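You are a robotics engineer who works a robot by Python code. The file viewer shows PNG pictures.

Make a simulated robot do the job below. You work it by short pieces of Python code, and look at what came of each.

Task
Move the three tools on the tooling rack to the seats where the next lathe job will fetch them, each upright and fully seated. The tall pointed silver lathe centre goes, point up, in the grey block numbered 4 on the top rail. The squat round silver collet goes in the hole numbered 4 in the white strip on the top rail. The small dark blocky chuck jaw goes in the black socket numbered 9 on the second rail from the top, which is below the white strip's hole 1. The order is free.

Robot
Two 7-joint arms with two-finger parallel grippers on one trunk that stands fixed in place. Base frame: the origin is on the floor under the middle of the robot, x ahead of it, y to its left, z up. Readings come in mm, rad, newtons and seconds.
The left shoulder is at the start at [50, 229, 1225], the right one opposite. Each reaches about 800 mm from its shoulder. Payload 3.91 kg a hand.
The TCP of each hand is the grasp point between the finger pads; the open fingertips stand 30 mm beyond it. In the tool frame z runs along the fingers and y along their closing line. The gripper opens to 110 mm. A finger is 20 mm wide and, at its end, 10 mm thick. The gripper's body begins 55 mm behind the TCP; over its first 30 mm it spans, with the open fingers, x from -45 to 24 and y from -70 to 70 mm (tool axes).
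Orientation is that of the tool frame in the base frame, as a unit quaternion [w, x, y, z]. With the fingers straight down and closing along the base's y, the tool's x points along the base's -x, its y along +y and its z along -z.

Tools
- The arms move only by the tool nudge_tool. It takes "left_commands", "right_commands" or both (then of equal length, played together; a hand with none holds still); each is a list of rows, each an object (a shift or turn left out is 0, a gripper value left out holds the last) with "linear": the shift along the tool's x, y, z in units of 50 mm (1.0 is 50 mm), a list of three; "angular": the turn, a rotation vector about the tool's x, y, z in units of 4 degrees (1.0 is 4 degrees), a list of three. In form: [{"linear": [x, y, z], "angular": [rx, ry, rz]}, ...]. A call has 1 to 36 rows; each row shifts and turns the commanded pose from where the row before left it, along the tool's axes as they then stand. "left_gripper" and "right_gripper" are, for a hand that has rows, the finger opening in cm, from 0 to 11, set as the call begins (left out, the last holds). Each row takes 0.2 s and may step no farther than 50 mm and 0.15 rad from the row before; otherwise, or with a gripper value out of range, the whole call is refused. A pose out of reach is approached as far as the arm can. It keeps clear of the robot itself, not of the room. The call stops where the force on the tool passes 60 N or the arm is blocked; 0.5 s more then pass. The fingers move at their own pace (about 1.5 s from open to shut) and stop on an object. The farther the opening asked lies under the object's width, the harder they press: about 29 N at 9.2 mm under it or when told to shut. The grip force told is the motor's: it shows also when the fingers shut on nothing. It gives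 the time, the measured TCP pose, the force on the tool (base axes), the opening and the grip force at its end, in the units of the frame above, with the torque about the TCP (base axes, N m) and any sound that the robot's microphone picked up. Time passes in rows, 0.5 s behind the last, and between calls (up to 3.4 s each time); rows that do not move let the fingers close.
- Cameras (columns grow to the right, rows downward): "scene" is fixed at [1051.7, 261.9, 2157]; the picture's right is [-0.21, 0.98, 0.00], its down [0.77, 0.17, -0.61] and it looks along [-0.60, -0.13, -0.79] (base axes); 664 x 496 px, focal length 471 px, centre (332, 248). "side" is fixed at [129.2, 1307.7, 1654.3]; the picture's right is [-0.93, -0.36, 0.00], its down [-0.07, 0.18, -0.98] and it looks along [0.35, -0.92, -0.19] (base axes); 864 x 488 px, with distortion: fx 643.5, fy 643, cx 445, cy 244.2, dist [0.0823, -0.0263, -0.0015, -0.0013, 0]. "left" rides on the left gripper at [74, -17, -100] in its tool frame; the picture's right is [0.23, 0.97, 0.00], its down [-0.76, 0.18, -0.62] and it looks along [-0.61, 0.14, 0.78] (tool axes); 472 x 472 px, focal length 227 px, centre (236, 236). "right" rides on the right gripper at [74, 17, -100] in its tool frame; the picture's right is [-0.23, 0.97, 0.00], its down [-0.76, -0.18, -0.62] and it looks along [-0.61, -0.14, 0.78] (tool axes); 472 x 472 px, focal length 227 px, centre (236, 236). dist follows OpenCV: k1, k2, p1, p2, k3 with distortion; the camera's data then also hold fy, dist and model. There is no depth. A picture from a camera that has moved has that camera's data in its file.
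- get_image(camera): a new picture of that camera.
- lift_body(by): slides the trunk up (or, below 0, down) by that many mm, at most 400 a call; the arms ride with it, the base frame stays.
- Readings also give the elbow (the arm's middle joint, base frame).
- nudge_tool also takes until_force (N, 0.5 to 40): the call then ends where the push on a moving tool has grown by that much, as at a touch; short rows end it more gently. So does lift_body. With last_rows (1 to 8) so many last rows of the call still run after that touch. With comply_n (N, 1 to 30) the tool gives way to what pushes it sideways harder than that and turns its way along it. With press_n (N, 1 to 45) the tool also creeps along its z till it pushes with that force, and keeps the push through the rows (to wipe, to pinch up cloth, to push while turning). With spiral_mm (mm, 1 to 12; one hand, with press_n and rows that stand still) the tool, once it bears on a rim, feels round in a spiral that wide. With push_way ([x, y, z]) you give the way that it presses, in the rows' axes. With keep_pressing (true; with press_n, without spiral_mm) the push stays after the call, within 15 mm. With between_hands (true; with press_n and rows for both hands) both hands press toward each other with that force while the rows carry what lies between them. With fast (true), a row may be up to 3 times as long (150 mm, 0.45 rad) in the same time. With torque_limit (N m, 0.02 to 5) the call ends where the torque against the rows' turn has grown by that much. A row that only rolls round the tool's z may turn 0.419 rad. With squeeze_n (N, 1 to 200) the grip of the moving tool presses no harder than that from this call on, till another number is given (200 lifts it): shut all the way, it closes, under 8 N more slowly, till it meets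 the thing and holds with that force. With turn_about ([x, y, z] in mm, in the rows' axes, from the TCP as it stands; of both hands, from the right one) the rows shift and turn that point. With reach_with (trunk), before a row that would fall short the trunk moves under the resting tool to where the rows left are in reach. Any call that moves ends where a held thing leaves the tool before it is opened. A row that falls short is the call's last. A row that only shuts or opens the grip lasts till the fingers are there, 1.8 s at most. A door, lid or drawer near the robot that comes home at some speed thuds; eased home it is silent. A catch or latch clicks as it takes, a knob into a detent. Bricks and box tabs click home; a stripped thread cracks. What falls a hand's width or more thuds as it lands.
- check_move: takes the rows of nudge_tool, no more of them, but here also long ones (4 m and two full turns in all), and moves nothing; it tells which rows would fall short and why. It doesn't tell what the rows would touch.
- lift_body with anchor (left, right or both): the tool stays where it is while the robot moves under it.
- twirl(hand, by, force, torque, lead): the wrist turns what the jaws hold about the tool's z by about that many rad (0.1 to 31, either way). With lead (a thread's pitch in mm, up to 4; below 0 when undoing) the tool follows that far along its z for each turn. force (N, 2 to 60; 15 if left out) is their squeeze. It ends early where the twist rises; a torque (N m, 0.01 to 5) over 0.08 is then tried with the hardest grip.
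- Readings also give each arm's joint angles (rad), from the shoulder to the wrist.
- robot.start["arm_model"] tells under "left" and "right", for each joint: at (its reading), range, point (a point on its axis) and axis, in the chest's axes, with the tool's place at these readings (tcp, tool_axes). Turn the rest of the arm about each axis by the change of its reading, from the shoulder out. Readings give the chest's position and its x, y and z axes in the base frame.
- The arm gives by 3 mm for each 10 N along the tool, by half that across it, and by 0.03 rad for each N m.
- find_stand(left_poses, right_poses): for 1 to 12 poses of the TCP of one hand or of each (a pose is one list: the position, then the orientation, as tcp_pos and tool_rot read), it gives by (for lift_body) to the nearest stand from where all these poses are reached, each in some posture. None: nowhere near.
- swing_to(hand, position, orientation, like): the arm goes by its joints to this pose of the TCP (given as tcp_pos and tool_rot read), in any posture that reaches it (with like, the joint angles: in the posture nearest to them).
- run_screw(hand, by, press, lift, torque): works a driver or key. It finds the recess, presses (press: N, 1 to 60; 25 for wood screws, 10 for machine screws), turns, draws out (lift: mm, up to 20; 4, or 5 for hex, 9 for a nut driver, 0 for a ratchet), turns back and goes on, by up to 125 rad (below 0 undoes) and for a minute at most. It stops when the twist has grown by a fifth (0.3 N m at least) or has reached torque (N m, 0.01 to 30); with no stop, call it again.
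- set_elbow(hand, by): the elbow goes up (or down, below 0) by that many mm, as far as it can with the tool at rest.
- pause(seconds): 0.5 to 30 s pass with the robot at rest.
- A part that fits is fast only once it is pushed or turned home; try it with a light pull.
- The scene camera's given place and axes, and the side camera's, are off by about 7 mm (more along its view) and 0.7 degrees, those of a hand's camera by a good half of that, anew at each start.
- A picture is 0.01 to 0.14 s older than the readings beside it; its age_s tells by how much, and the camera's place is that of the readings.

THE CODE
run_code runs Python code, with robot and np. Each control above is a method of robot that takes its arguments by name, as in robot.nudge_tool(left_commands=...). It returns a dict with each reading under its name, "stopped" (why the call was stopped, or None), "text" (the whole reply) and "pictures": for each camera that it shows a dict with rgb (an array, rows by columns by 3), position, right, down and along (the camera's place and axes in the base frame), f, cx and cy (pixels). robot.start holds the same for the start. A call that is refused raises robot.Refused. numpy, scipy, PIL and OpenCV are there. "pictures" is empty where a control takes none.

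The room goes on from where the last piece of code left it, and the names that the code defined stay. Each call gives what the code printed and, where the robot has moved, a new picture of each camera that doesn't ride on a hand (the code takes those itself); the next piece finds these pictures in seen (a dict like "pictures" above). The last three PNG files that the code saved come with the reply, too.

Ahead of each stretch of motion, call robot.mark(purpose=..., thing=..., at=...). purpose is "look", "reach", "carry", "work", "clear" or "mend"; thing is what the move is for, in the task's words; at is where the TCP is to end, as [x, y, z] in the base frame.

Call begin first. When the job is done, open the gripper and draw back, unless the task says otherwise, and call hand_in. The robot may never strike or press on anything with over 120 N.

Request:
begin()

```text
The code runs in /workdir/runs/start0.
time_s: 0.0
left_tcp_pos: [385.1, 229.9, 1453.8]
left_tool_rot: [0.0, 0.0, 1.0, 0.0]
left_wrist_force: [0.2, 0.5, 0.2]
left_ft_torque: [-0.01, 0.0, 0.0]
left_finger_gap: 109.9
left_grip_force: 0.0
left_joint angles: [2.859, 0.401, -2.388, 1.129, -0.539, 2.011, -2.681]
left_elbow: [143.4, 338.0, 1497.6]
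right_tcp_pos: [386.0, -228.3, 1452.8]
right_tool_rot: [0.0, 0.0, 1.0, 0.0]
right_wrist_force: [-0.1, 0.0, 0.1]
right_ft_torque: [0.04, 0.01, 0.02]
right_finger_gap: 110.1
right_grip_force: 0.1
right_joint angles: [2.857, 0.403, -2.384, 1.131, -0.541, 2.011, -2.677]
right_elbow: [145.1, -337.2, 1498.2]
trunk travel left (down, up): [-445.0, 58.0]
chest position: [0.8, -0.5, 1224.3]
chest axes: [[1.0, 0.0, 0.0], [0.0, 1.0, 0.0], [0.0, 0.0, 1.0]]
at 0 s; pictures: scene, side
```

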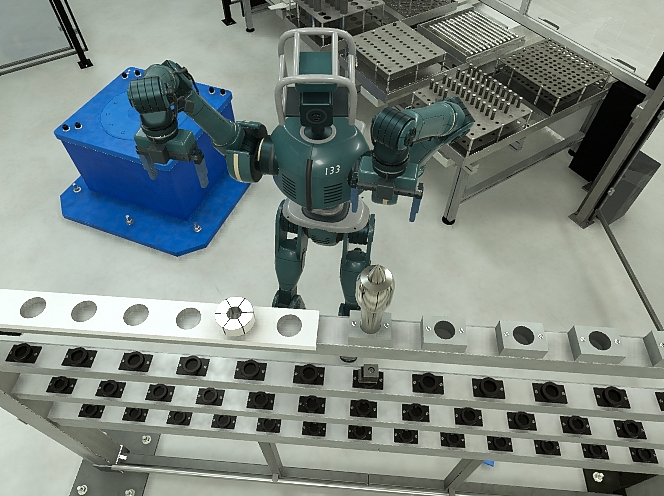

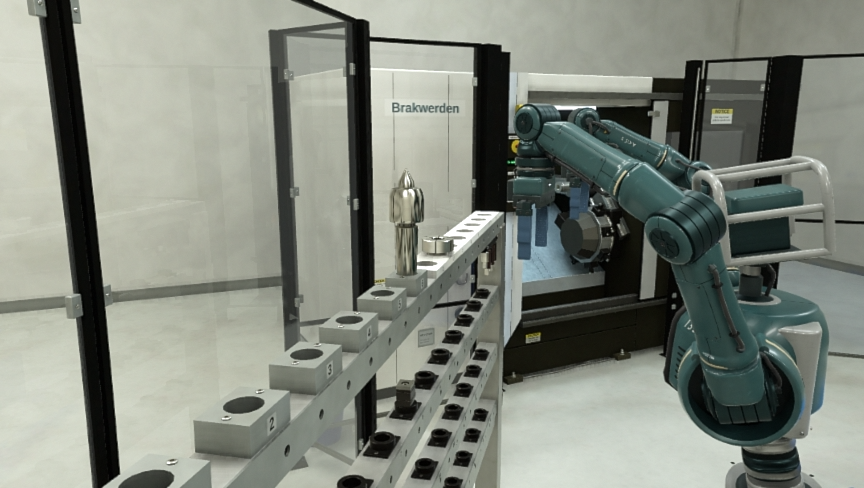

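```python
from PIL import Image
import cv2, json
print(robot.start.keys())
print(robot.start['text'])
print(robot.start['arm_model'])
P={}
for c in ['scene','side','left','right']:
    r=robot.get_image(camera=c)
    P[c]=r['pictures'][c]
    print(c,{k:v for k,v in P[c].items() if k!='rgb'})
def save(p,name,box=None,s=2):
    im=Image.fromarray(np.asarray(p['rgb']).astype(np.uint8))
    if box: im=im.crop(box)
    im=im.resize((int(im.width*s),int(im.height*s)),Image.LANCZOS); im.save(name)
save(P['left'],'l.png');save(P['right'],'r.png');save(P['scene'],'s.png',(0,230,664,496),2.5)
```

```text
dict_keys(['stopped', 'text', 'time_s', 'left_tcp_pos', 'left_tool_rot', 'left_wrist_force', 'left_ft_torque', 'left_finger_gap', 'left_grip_force', 'left_joint angles', 'left_elbow', 'right_tcp_pos', 'right_tool_rot', 'right_wrist_force', 'right_ft_torque', 'right_finger_gap', 'right_grip_force', 'right_joint angles', 'right_elbow', 'trunk travel left (down, up)', 'chest position', 'chest axes', 'pictures', 'arm_model'])
time_s: 0.0
left_tcp_pos: [385.1, 229.9, 1453.8]
left_tool_rot: [0.0, 0.0, 1.0, 0.0]
left_wrist_force: [0.2, 0.5, 0.2]
left_ft_torque: [-0.01, 0.0, 0.0]
left_finger_gap: 109.9
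left_grip_force: 0.0
left_joint angles: [2.859, 0.401, -2.388, 1.129, -0.539, 2.011, -2.681]
left_elbow: [143.4, 338.0, 1497.6]
right_tcp_pos: [386.0, -228.3, 1452.8]
right_tool_rot: [0.0, 0.0, 1.0, 0.0]
right_wrist_force: [-0.1, 0.0, 0.1]
right_ft_torque: [0.04, 0.01, 0.02]
right_finger_gap: 110.1
right_grip_force: 0.1
right_joint angles: [2.857, 0.403, -2.384, 1.131, -0.541, 2.011, -2.677]
right_elbow: [145.1, -337.2, 1498.2]
trunk travel left (down, up): [-445.0, 58.0]
chest position: [0.8, -0.5, 1224.3]
chest axes: [[1.0, 0.0, 0.0], [0.0, 1.0, 0.0], [0.0, 0.0, 1.0]]
{'left': {'at': [2.85867, 0.40073, -2.38831, 1.12905, -0.53861, 2.00992, -2.68048], 'range': [[-1.15192, 2.96706], [-0.40143, 2.56563], [-2.56563, 2.56563], [0.03491, 2.51327], [-2.86234, 2.86234], [-2.00713, 2.00713], [-3.00197, 3.00197]], 'point': [[50.0, 164.6, 0.0], [50.0, 229.0, 0.0], [73.9, 265.3, 82.2], [145.2, 337.4, 275.1], [221.0, 311.1, 331.5], [386.3, 229.0, 418.4], [386.3, 229.0, 363.4]], 'axis': [[0.0, -1.0, 0.0], [-0.9603, 0.0, 0.2791], [-0.257, -0.3902, -0.8842], [0.5774, 0.6717, -0.4642], [-0.8104, 0.4026, -0.4256], [0.4448, 0.8956, 0.0], [-0.0005, 0.0002, 1.0]], 'slides': [False, False, False, False, False, False, False], 'tcp': [386.4, 229.0, 228.4], 'tool_axes': [[-1.0, -0.0001, -0.0005], [-0.0001, 1.0, -0.0002], [0.0005, -0.0002, -1.0]]}, 'right': {'at': [2.85798, 0.40369, -2.38395, 1.13132, -0.54175, 2.00992, -2.67734], 'range': [[-1.15192, 2.96706], [-0.40143, 2.56563], [-2.56563, 2.56563], [0.03491, 2.51327], [-2.86234, 2.86234], [-2.00713, 2.00713], [-3.00197, 3.00197]], 'point': [[50.0, -164.6, 0.0], [50.0, -229.0, 0.0], [73.9, -265.5, 82.1], [145.2, -338.1, 274.8], [221.0, -311.8, 331.2], [386.0, -229.2, 418.2], [386.1, -229.2, 363.2]], 'axis': [[0.0, -1.0, 0.0], [0.96, 0.0, -0.2799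], [0.2574, -0.3928, 0.8829], [-0.5799, 0.668, 0.4663], [0.809, 0.4048, 0.4262], [-0.4474, 0.8943, -0.0001], [0.0011, 0.0004, -1.0]], 'slides': [False, False, False, False, False, False, False], 'tcp': [386.2, -229.1, 228.2], 'tool_axes': [[-1.0, 0.0004, -0.0011], [0.0004, 1.0, 0.0004], [0.0011, 0.0004, -1.0]]}}
scene {'position': array([1051.7,  261.9, 2157. ]), 'right': array([-0.2149,  0.9766,  0.    ]), 'down': array([ 0.7717,  0.1698, -0.613 ]), 'along': array([-0.5986, -0.1317, -0.7901]), 'f': 471.2, 'cx': 332.0, 'cy': 248.0, 'age_s': 0.075}
side {'position': array([ 129.2, 1307.7, 1654.3]), 'right': array([-0.9325, -0.3611,  0.    ]), 'down': array([-0.0684,  0.1767, -0.9819]), 'along': array([ 0.3546, -0.9156, -0.1895]), 'f': 643.5, 'cx': 445.0, 'cy': 244.2, 'fy': 643.0, 'dist': array([ 0.0823, -0.0263, -0.0015, -0.0013,  0.    ]), 'model': 'radial', 'age_s': 0.076}
left {'position': array([ 312.2,  210.6, 1553. ]), 'right': array([-2.274e-01,  9.738e-01, -4.000e-04]), 'down': array([0.7609, 0.1779, 0.624 ]), 'along': array([ 0.6077,  0.1416, -0.7814]), 'f': 226.9, 'cx': 236.0, 'cy': 236.0, 'age_s': 0.092}
right {'position': array([ 312.2, -213.2, 1553.5]), 'right': array([2.271e-01, 9.739e-01, 1.000e-04]), 'down': array([ 0.7607, -0.1774,  0.6244]), 'along': array([ 0.6081, -0.1416, -0.7811]), 'f': 226.9, 'cx': 236.0, 'cy': 236.0, 'age_s': 0.084}
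at 0 s; pictures: l.png, r.png, s.png
```

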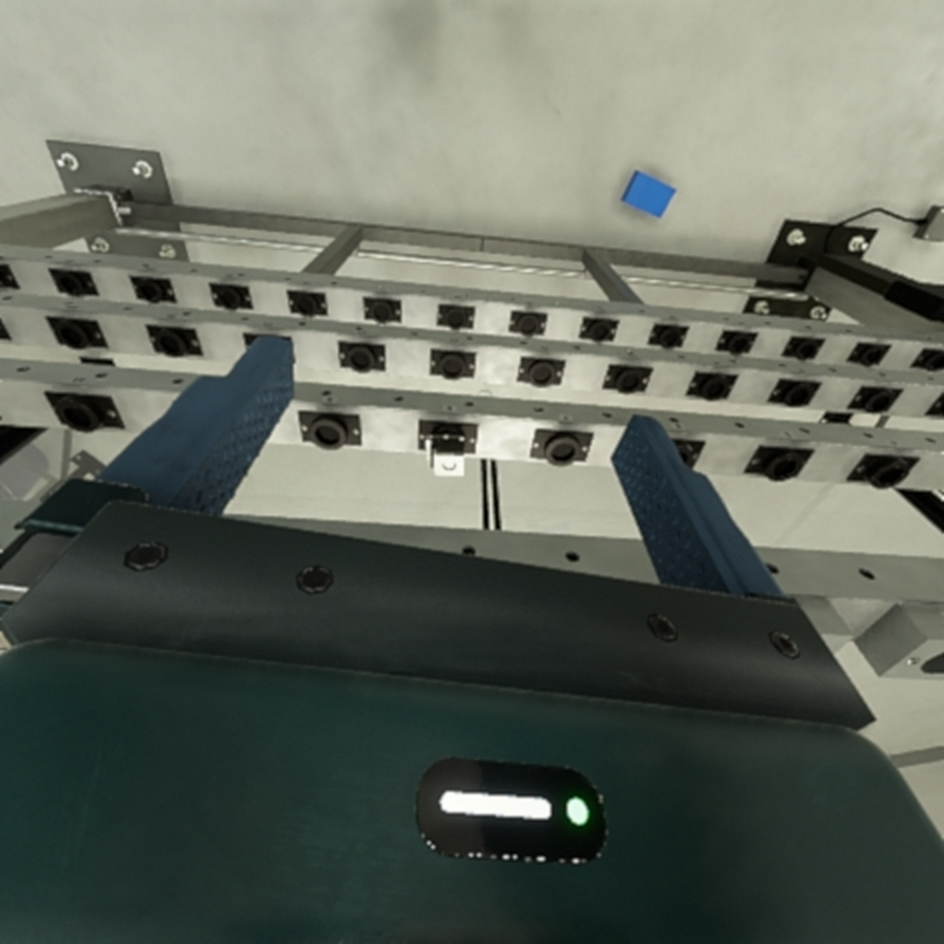

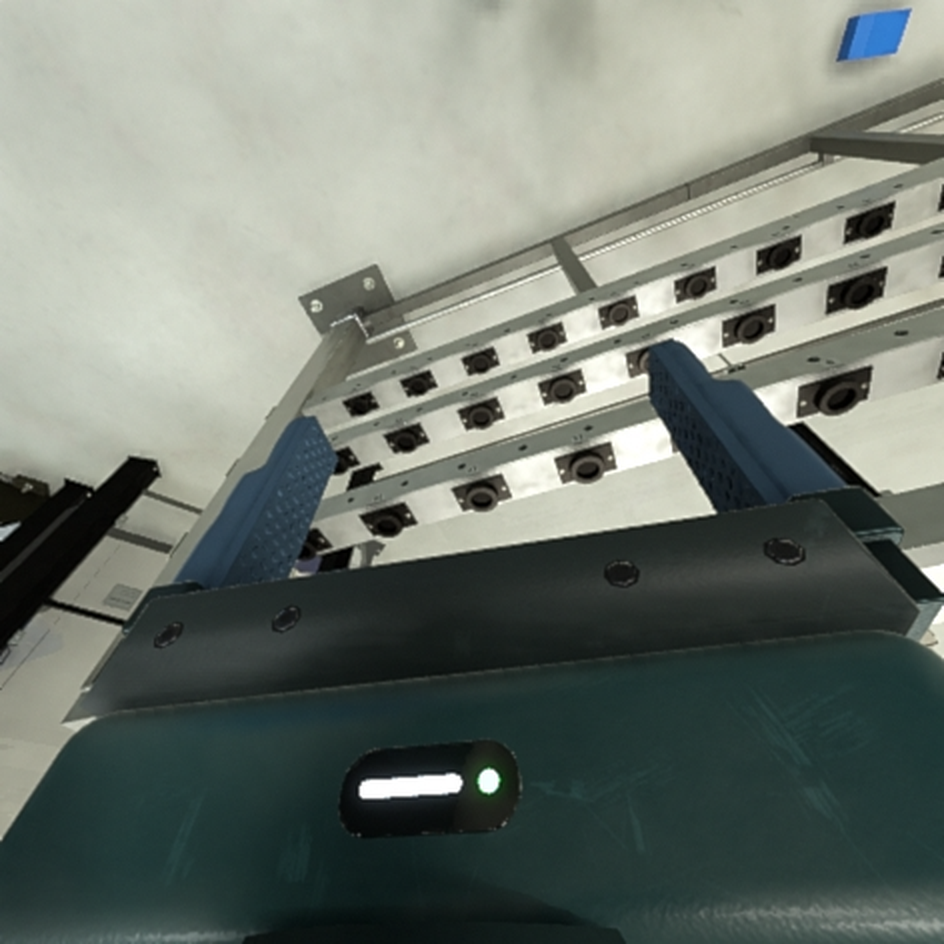

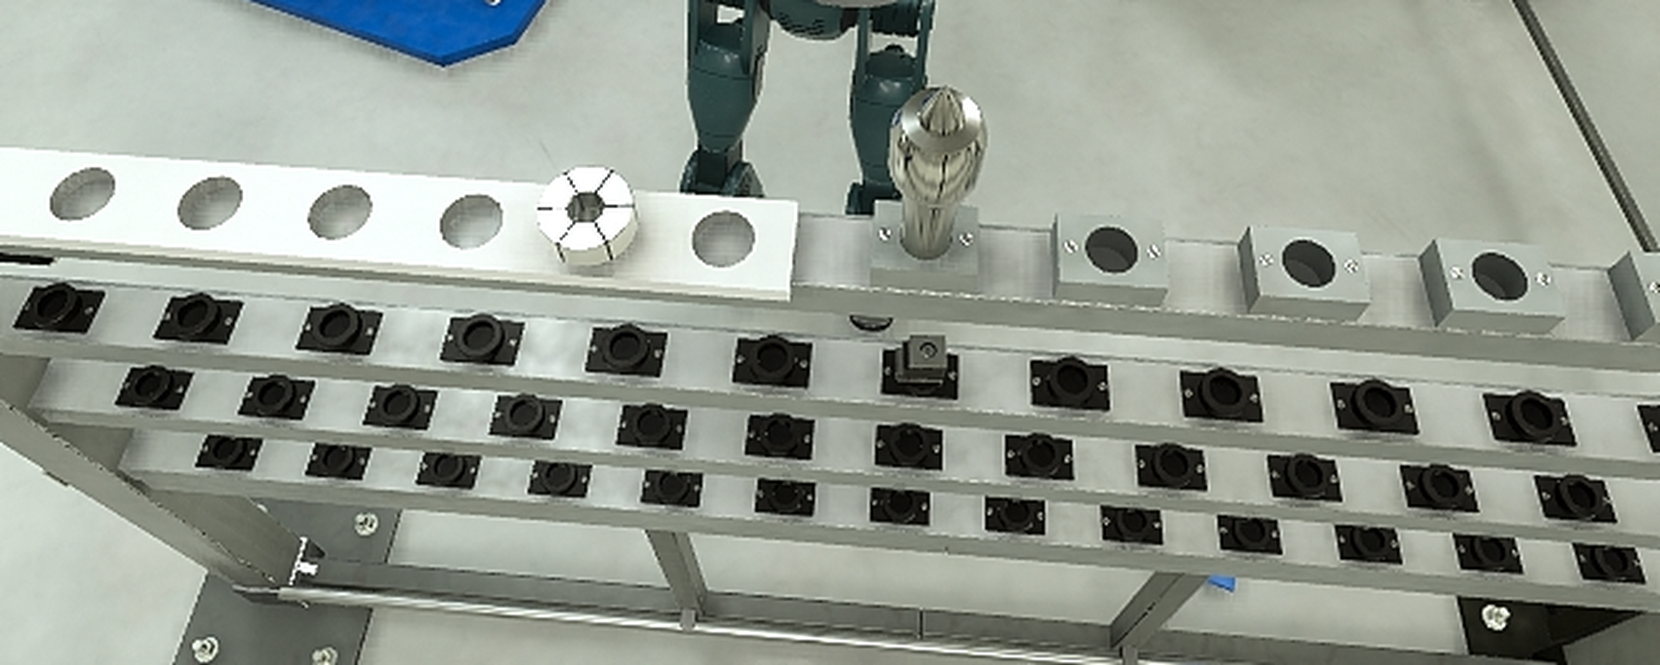

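```python
def avg(c,n=6):
    ps=[robot.get_image(camera=c)['pictures'][c] for i in range(n)]
    p=dict(ps[0]); p['rgb']=np.mean([np.asarray(q['rgb'],float) for q in ps],0).round().astype(np.uint8); return p
for c in P: P[c]=avg(c)
from PIL import ImageDraw
def crop(p,name,box,s=6,step=10,pts=None,gamma=1.0):
    a=np.asarray(p['rgb']).astype(float)
    if gamma!=1: a=255*(a/255)**gamma
    im=Image.fromarray(a.astype(np.uint8)).crop(box)
    im=im.resize((int(im.width*s),int(im.height*s)),Image.BICUBIC)
    d=ImageDraw.Draw(im)
    # coordinates: pixel index i has its centre at i+0.5 (continuous coords)
    for x in range((box[0]//step+1)*step,box[2],step):
        X=(x-box[0])*s; d.line([(X,0),(X,8)],fill=(255,0,0)); d.text((X+2,8),str(x),fill=(255,0,0))
    for y in range((box[1]//step+1)*step,box[3],step):
        Y=(y-box[1])*s; d.line([(0,Y),(8,Y)],fill=(255,0,0)); d.text((10,Y-5),str(y),fill=(255,0,0))
    if pts is not None:
        for q in pts:
            X=(q[0]-box[0])*s;Y=(q[1]-box[1])*s
            d.ellipse([X-1.2,Y-1.2,X+1.2,Y+1.2],fill=(255,0,0))
    im.save(name)
crop(P['side'],'a.png',(340,160,520,340),6)
crop(P['side'],'b.png',(170,300,400,488),5)
crop(P['side'],'c.png',(340,280,520,488),5)
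```

```text
at 0 s; pictures: a.png, b.png, c.png
```

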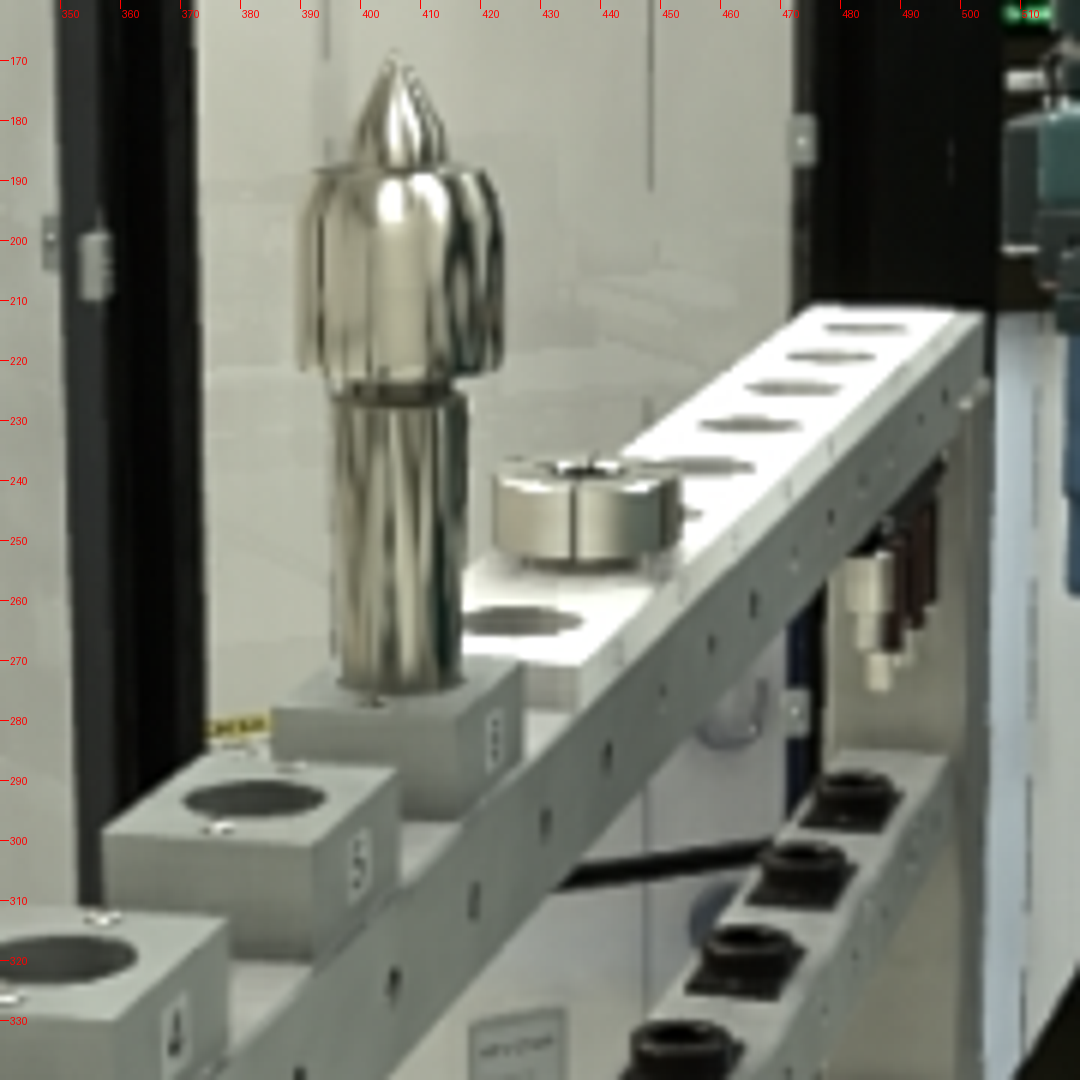

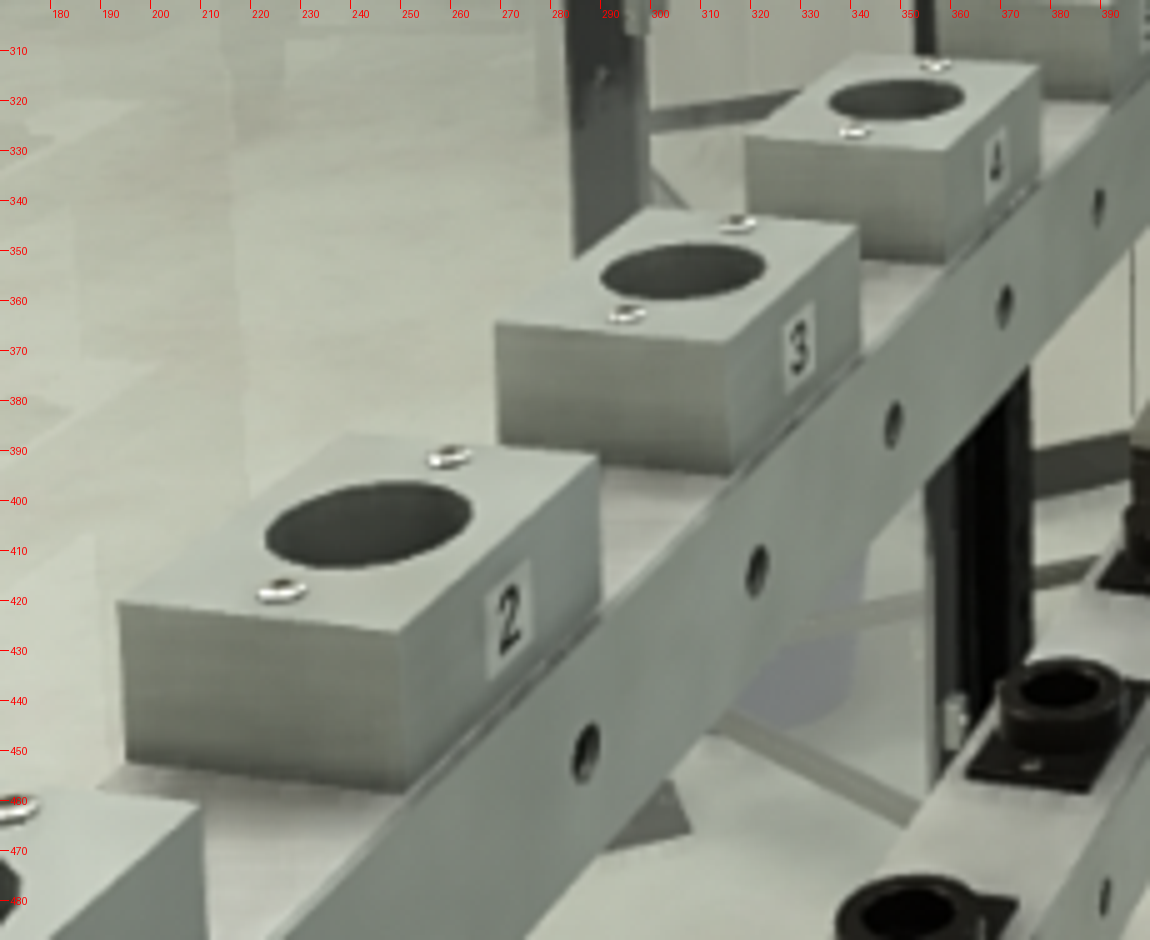

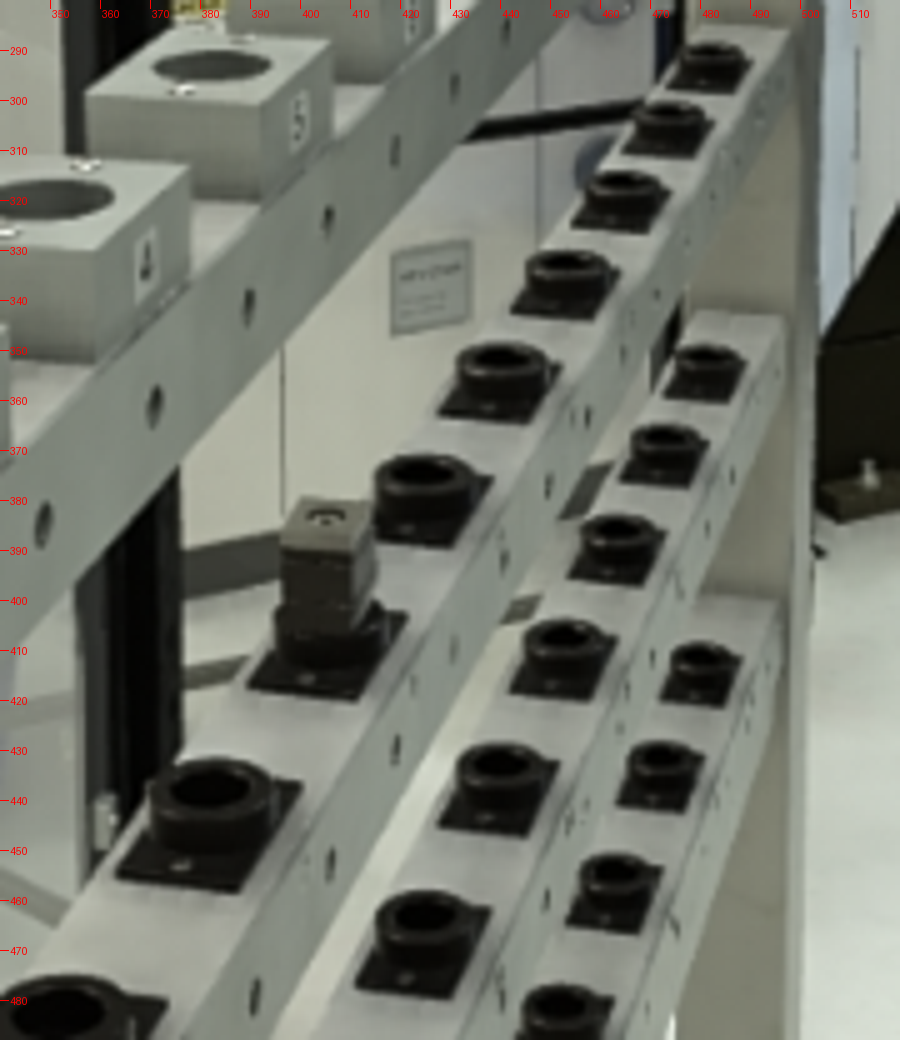

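```python
crop(P['scene'],'a.png',(330,255,570,420),5)
crop(P['scene'],'b.png',(110,275,340,420),5)
crop(P['left'],'c.png',(130,140,330,270),6)
```

```text
at 0 s; pictures: a.png, b.png, c.png
```

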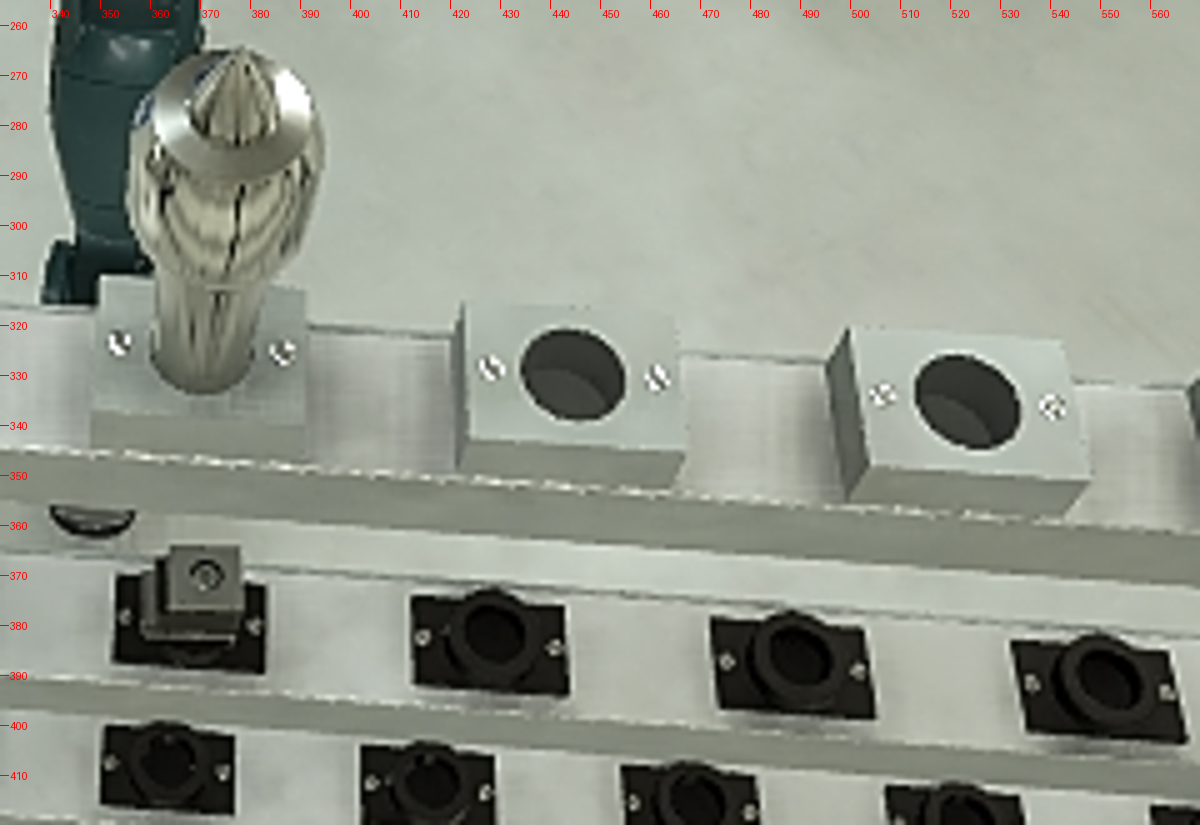

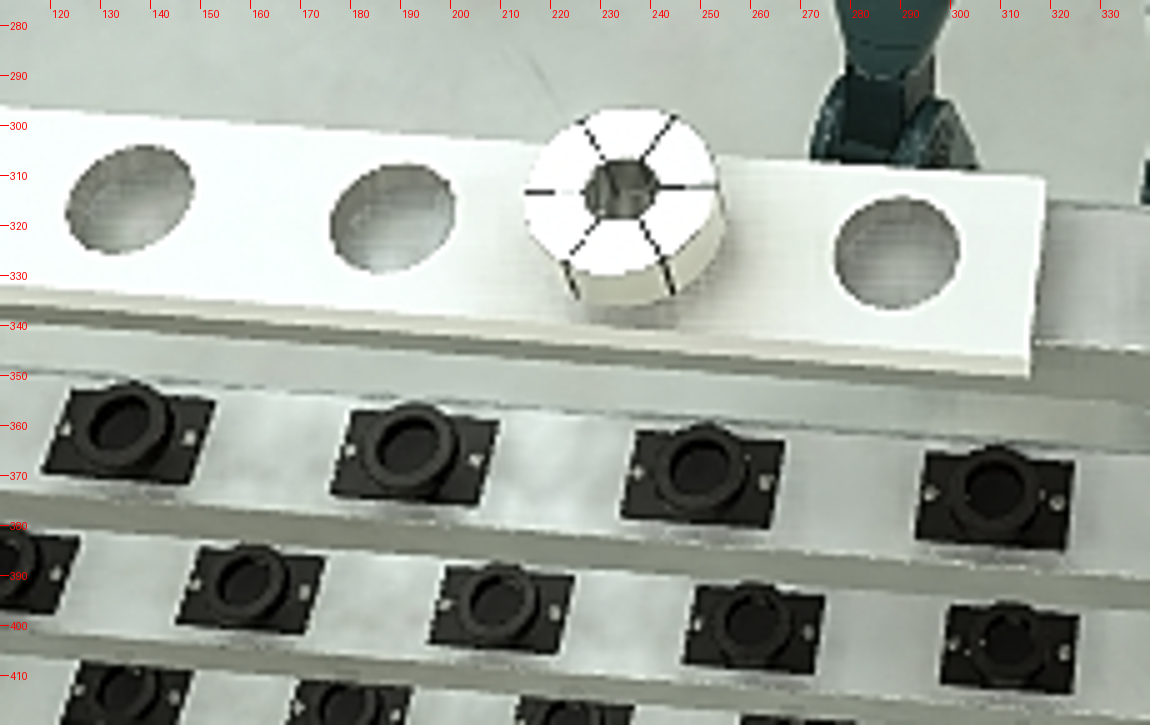

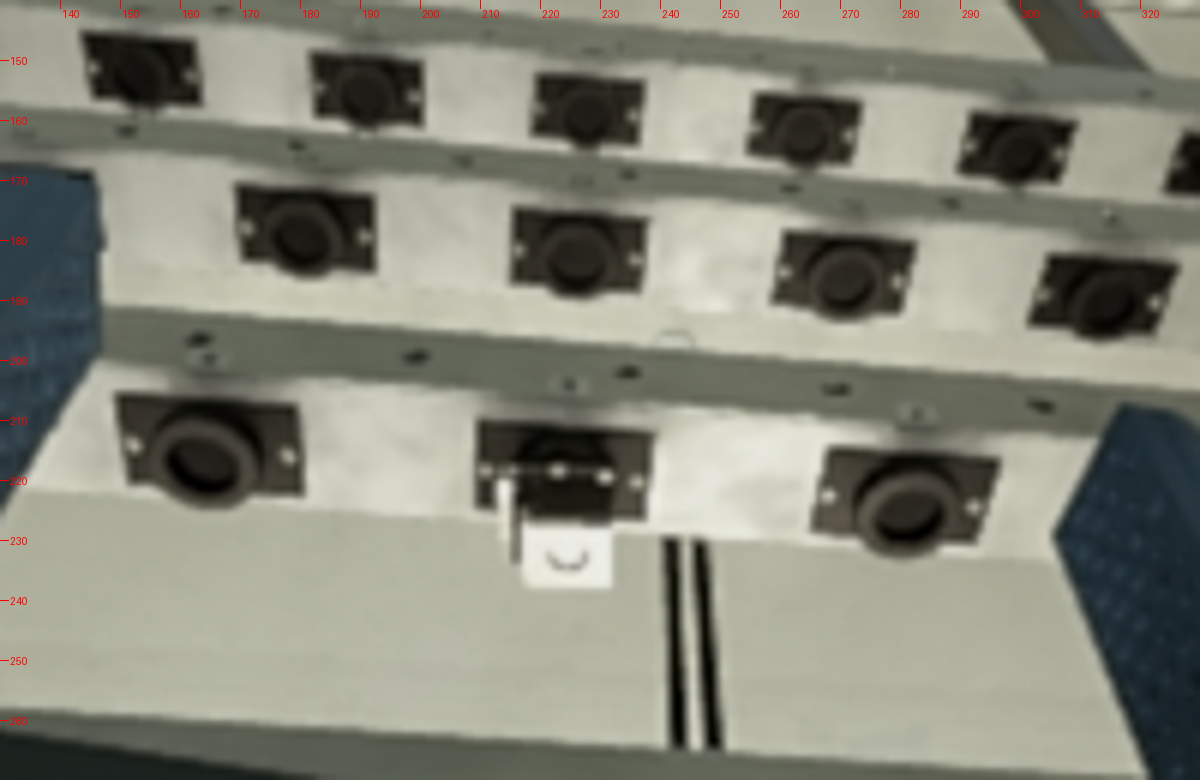

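```python
crop(P['right'],'a.png',(170,130,472,290),4.5,gamma=0.7)
crop(P['left'],'b.png',(290,150,472,350),5,gamma=0.7)
crop(P['scene'],'c.png',(0,280,170,430),6,gamma=0.7)
```

```text
at 0 s; pictures: a.png, b.png, c.png
```

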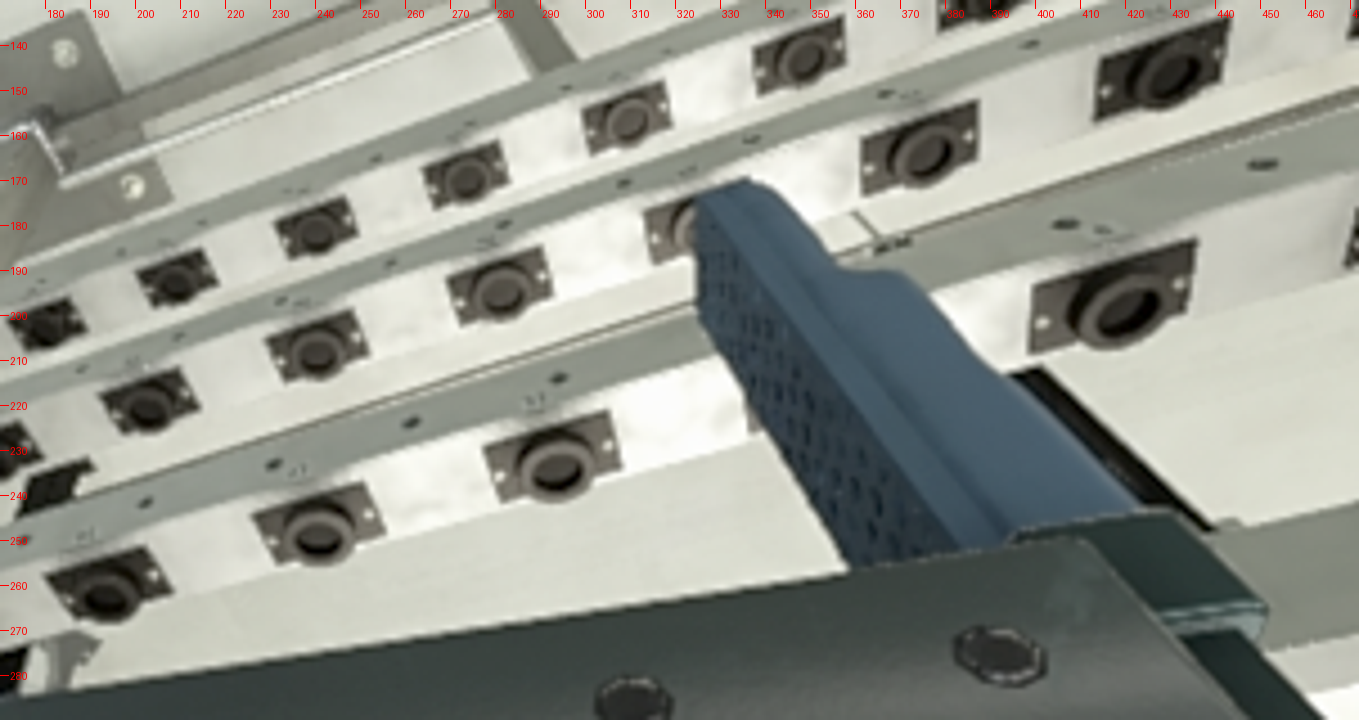

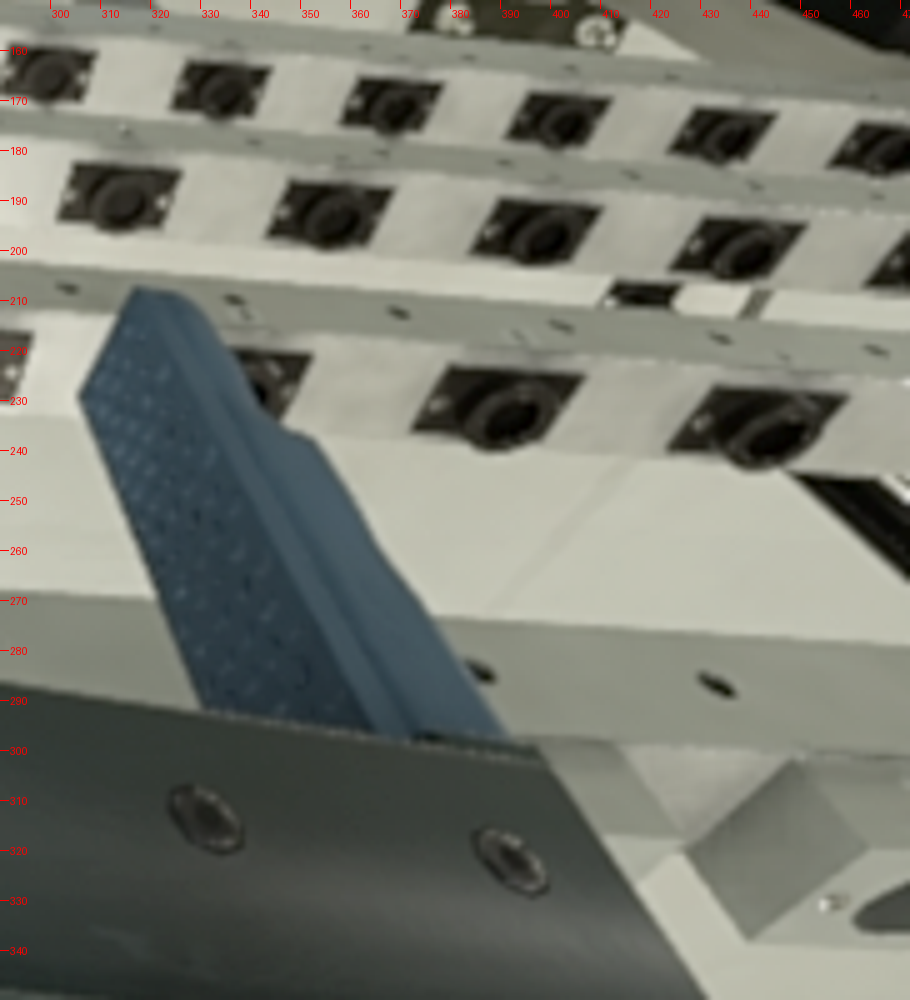

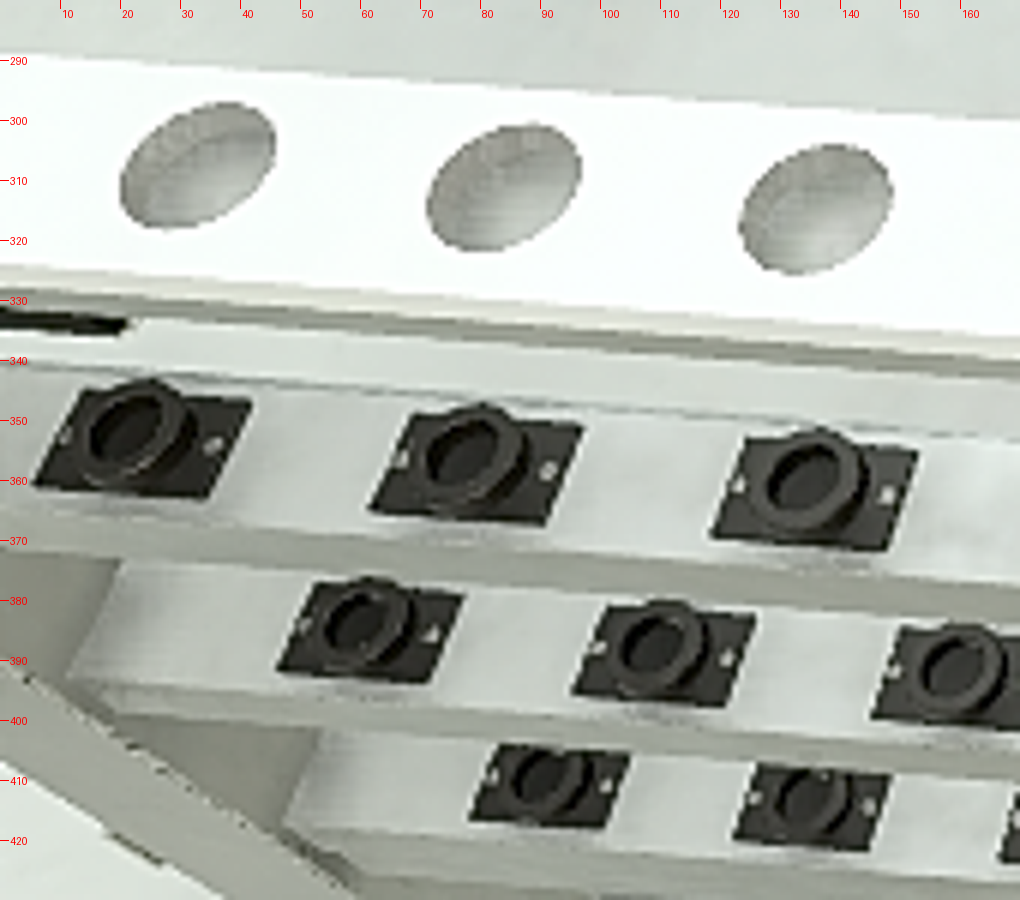

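```python
crop(P['scene'],'a.png',(510,310,664,470),6,gamma=0.7)
crop(P['side'],'b.png',(375,365,445,425),14,gamma=0.5)
crop(P['scene'],'c.png',(345,355,395,395),20,gamma=0.5)
```

```text
at 0 s; pictures: a.png, b.png, c.png
```

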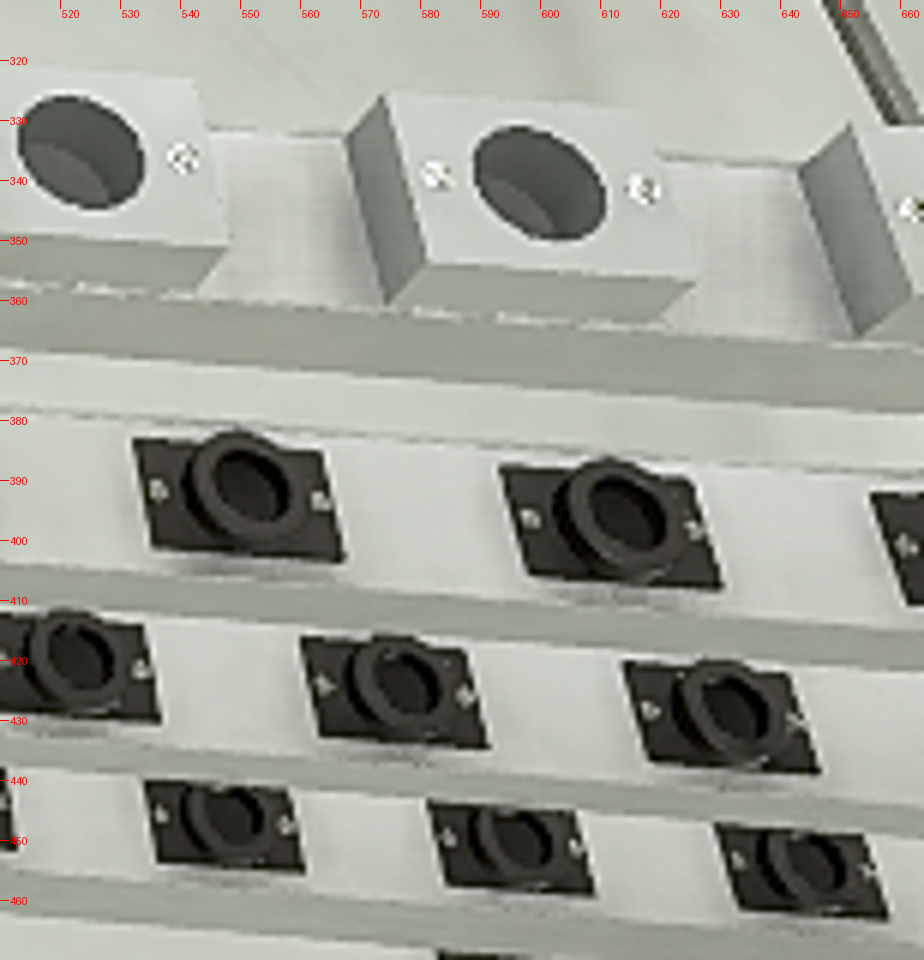

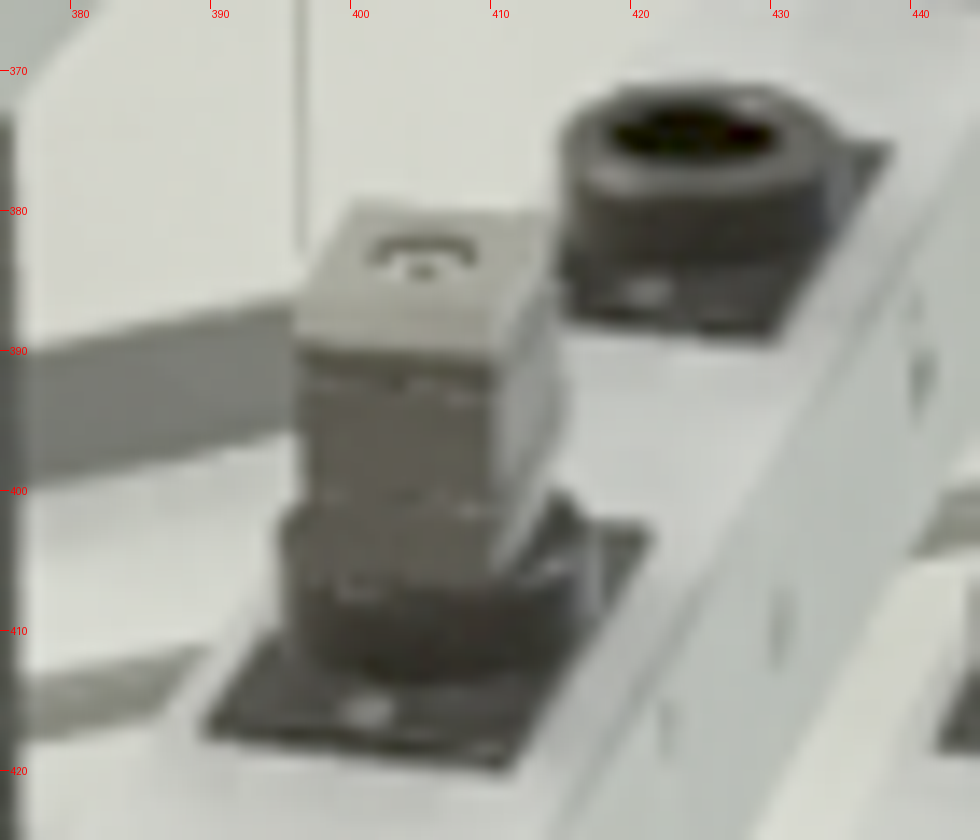

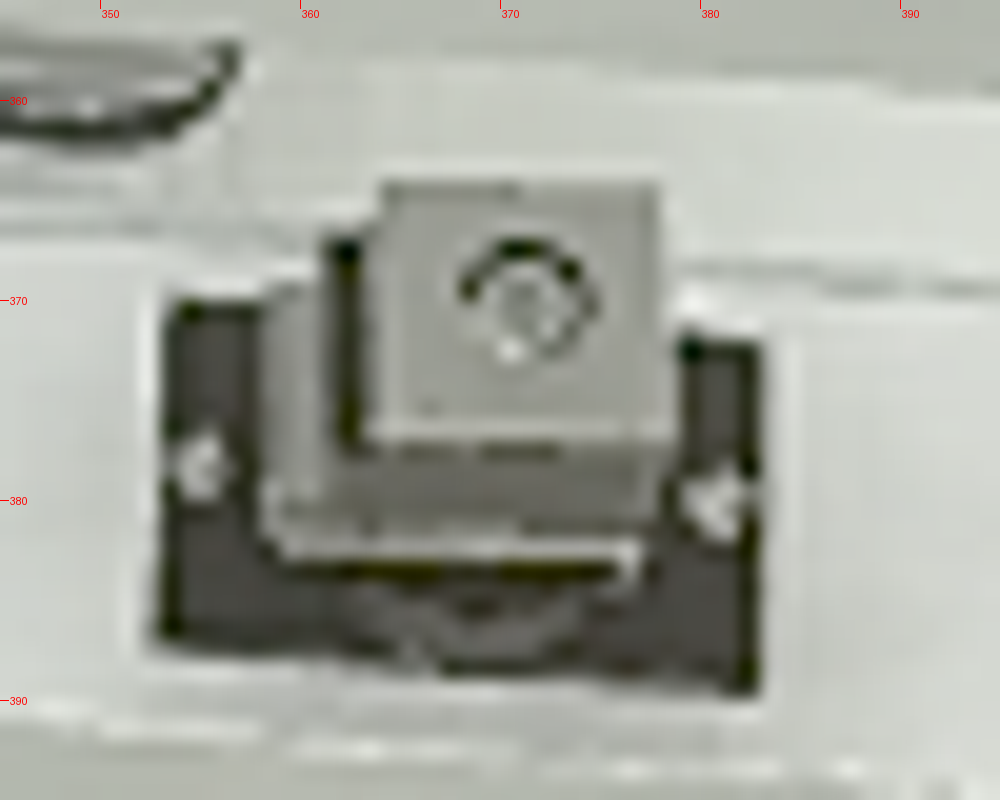

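```python
from scipy.spatial.transform import Rotation as Rot
from scipy.optimize import least_squares
np.set_printoptions(precision=2,suppress=True,linewidth=150)
def camR(p):
    M=np.array([p['right'],p['down'],p['along']],float).T
    U,S,Vt=np.linalg.svd(M); return U@Vt
def proj(p,X,d=np.zeros(6)):
    R=camR(p); c=np.array(p['position'])+R@d[:3]; R=R@Rot.from_rotvec(d[3:]).as_matrix()
    q=(np.atleast_2d(X)-c)@R; x=q[:,0]/q[:,2]; y=q[:,1]/q[:,2]
    if 'dist' in p:
        k1,k2,p1,p2,k3=p['dist']; r2=x*x+y*y; f=1+k1*r2+k2*r2**2+k3*r2**3
        x,y=x*f+2*p1*x*y+p2*(r2+2*x*x), y*f+p1*(r2+2*y*y)+2*p2*x*y
    return np.stack([p['cx']+p['f']*x,p['cy']+p.get('fy',p['f'])*y],1)
def ray(p,uv,d=np.zeros(6)):
    R=camR(p); c=np.array(p['position'])+R@d[:3]; R=R@Rot.from_rotvec(d[3:]).as_matrix()
    K=np.array([[p['f'],0,p['cx']],[0,p.get('fy',p['f']),p['cy']],[0,0,1]])
    xy=cv2.undistortPoints(np.array([[uv]],float),K,np.array(p.get('dist',np.zeros(5)),float))[0,0]
    v=R@np.array([xy[0],xy[1],1]); return c,v/np.linalg.norm(v)
def tri(rs):
    A=sum(np.eye(3)-np.outer(v,v) for c,v in rs); b=sum((np.eye(3)-np.outer(v,v))@c for c,v in rs)
    X=np.linalg.solve(A,b); return X,[round(float(np.linalg.norm(np.cross(X-c,v))),1) for c,v in rs]
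OBS=[]
def add(pic,cam,kind,d):
    for k,uv in d.items(): OBS.append((pic,cam,kind,k,np.array(uv,float)))
add('scene','scene','sock',{14:(21.7,352.3),13:(77.5,356.2),12:(134.2,360.2),11:(191.8,364.4),10:(249.8,368.6),9:(308.8,373),7:(428.8,381.8),6:(489.8,386.2),5:(551.5,391),4:(614.2,395.5)})
add('side','side','sock',{9:(424.4,374.6),10:(440.2,351.4),11:(453.2,332.4),12:(464.4,316.4),13:(473.8,302),14:(482,290),7:(381.8,437.8),6:(351.8,482.8)})
add('left','left','sock',{9:(164.3,217),7:(281.2,225.8),5:(391.4,233.4),4:(444.4,237.4)})
add('right','right','sock',{13:(193.1,263.3),12:(240.7,249.6),11:(293.6,234.2),9:(419.3,198)})
add('scene','scene','sock3',{14:(60,384.5),13:(109.3,388),12:(159.5,391.7),11:(209.8,395.5),10:(261,399.3),9:(312.4,403.2),8:(363.8,407),7:(416.2,411.2),5:(523.3,419.8),4:(577.7,423.8),3:(632.5,428.2)})
add('side','side','sock3',{9:(439.8,432.6),8:(423.8,462.6),10:(452.8,407.4),11:(463.4,385.8),12:(473,367.4),13:(481,351.2)})
add('left','left','sock3',{9:(180.2,179.4),8:(226.3,183.3),7:(270.8,187),6:(314.6,190.6),5:(357,194),4:(398.5,197.5),3:(439.5,201)})
add('right','right','sock3',{13:(203.2,220.9),12:(240.7,208.7),11:(281.5,195),9:(375.3,164),8:(429.7,146)})
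add('scene','scene','blk',{5:(444.6,329.8),4:(523.4,335.2),3:(600,340.5),6:(370.4,324.5)})
add('side','side','blk',{6:(407,273.3),5:(382.5,293),4:(349.3,319.8),3:(306.7,354.2),2:(243.8,404.9)})
add('scene','scene','hole',{1:(289.4,325.5),3:(188.6,318.5),4:(136,314.9),5:(84,311.2),6:(33,307.5)})
add('side','side','hole',{1:(426.8,263.3),4:(456.7,237.5),5:(465,230.7),6:(472.2,224.5)})
import collections
g=collections.defaultdict(list)
for pic,cam,kind,k,uv in OBS: g[(kind,k)].append((pic,ray(P[pic],uv)))
for key in sorted(g):
    if len(g[key])>1: print(key,[a for a,b in g[key]],*tri([b for a,b in g[key]]))
```

```text
('blk', 3) ['scene', 'side'] [ 561.32  658.71 1369.22] [2.6, 2.6]
('blk', 4) ['scene', 'side'] [ 580.57  520.83 1370.29] [1.8, 1.8]
('blk', 5) ['scene', 'side'] [ 600.36  377.15 1371.5 ] [0.8, 0.8]
('blk', 6) ['scene', 'side'] [ 618.85  240.23 1372.56] [0.0, 0.0]
('hole', 1) ['scene', 'side'] [ 643.98   88.55 1357.18] [1.7, 1.7]
('hole', 4) ['scene', 'side'] [ 685.85 -207.17 1359.  ] [2.2, 2.2]
('hole', 5) ['scene', 'side'] [ 699.82 -309.82 1359.14] [2.5, 2.5]
('hole', 6) ['scene', 'side'] [ 713.88 -411.11 1359.9 ] [2.7, 2.7]
('sock', 4) ['scene', 'left'] [ 538.49  796.6  1115.87] [2.3, 2.3]
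('sock', 5) ['scene', 'left'] [ 557.51  659.87 1115.86] [1.9, 1.9]
('sock', 6) ['scene', 'side'] [ 578.51  526.08 1118.24] [3.0, 3.0]
('sock', 7) ['scene', 'side', 'left'] [ 597.62  388.21 1118.11] [2.2, 3.3, 1.9]
('sock', 9) ['scene', 'side', 'left', 'right'] [ 635.34  116.05 1120.88] [0.8, 2.3, 3.1, 1.0]
('sock', 10) ['scene', 'side'] [ 655.19  -20.12 1124.  ] [0.2, 0.2]
('sock', 11) ['scene', 'side', 'right'] [ 673.53 -155.17 1124.38] [0.8, 0.8, 1.0]
('sock', 12) ['scene', 'side', 'right'] [ 692.32 -290.41 1125.1 ] [1.5, 1.4, 1.2]
('sock', 13) ['scene', 'side', 'right'] [ 711.24 -424.93 1126.63] [2.3, 2.7, 1.9]
('sock', 14) ['scene', 'side'] [ 730.6  -560.28 1127.75] [3.1, 3.1]
('sock3', 3) ['scene', 'left'] [519.61 933.4  914.06] [3.2, 3.2]
('sock3', 4) ['scene', 'left'] [538.38 796.33 914.64] [3.4, 3.4]
('sock3', 5) ['scene', 'left'] [557.41 659.87 915.04] [2.4, 2.4]
('sock3', 7) ['scene', 'left'] [595.05 386.5  918.35] [1.0, 1.0]
('sock3', 8) ['scene', 'side', 'left', 'right'] [604.7  237.11 964.23] [27.7, 27.6, 15.7, 12.2]
('sock3', 9) ['scene', 'side', 'left', 'right'] [622.83 108.02 962.3 ] [26.7, 28.3, 16.1, 10.7]
('sock3', 10) ['scene', 'side'] [647.83 -20.61 975.18] [24.6, 24.6]
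('sock3', 11) ['scene', 'side', 'right'] [ 662.24 -155.96  965.77] [26.0, 22.7, 9.2]
('sock3', 12) ['scene', 'side', 'right'] [ 680.53 -284.69  965.62] [25.0, 22.9, 9.2]
('sock3', 13) ['scene', 'side', 'right'] [ 699.38 -414.06  964.94] [23.9, 23.3, 11.3]
at 0 s; pictures: none, as the robot has not moved
```

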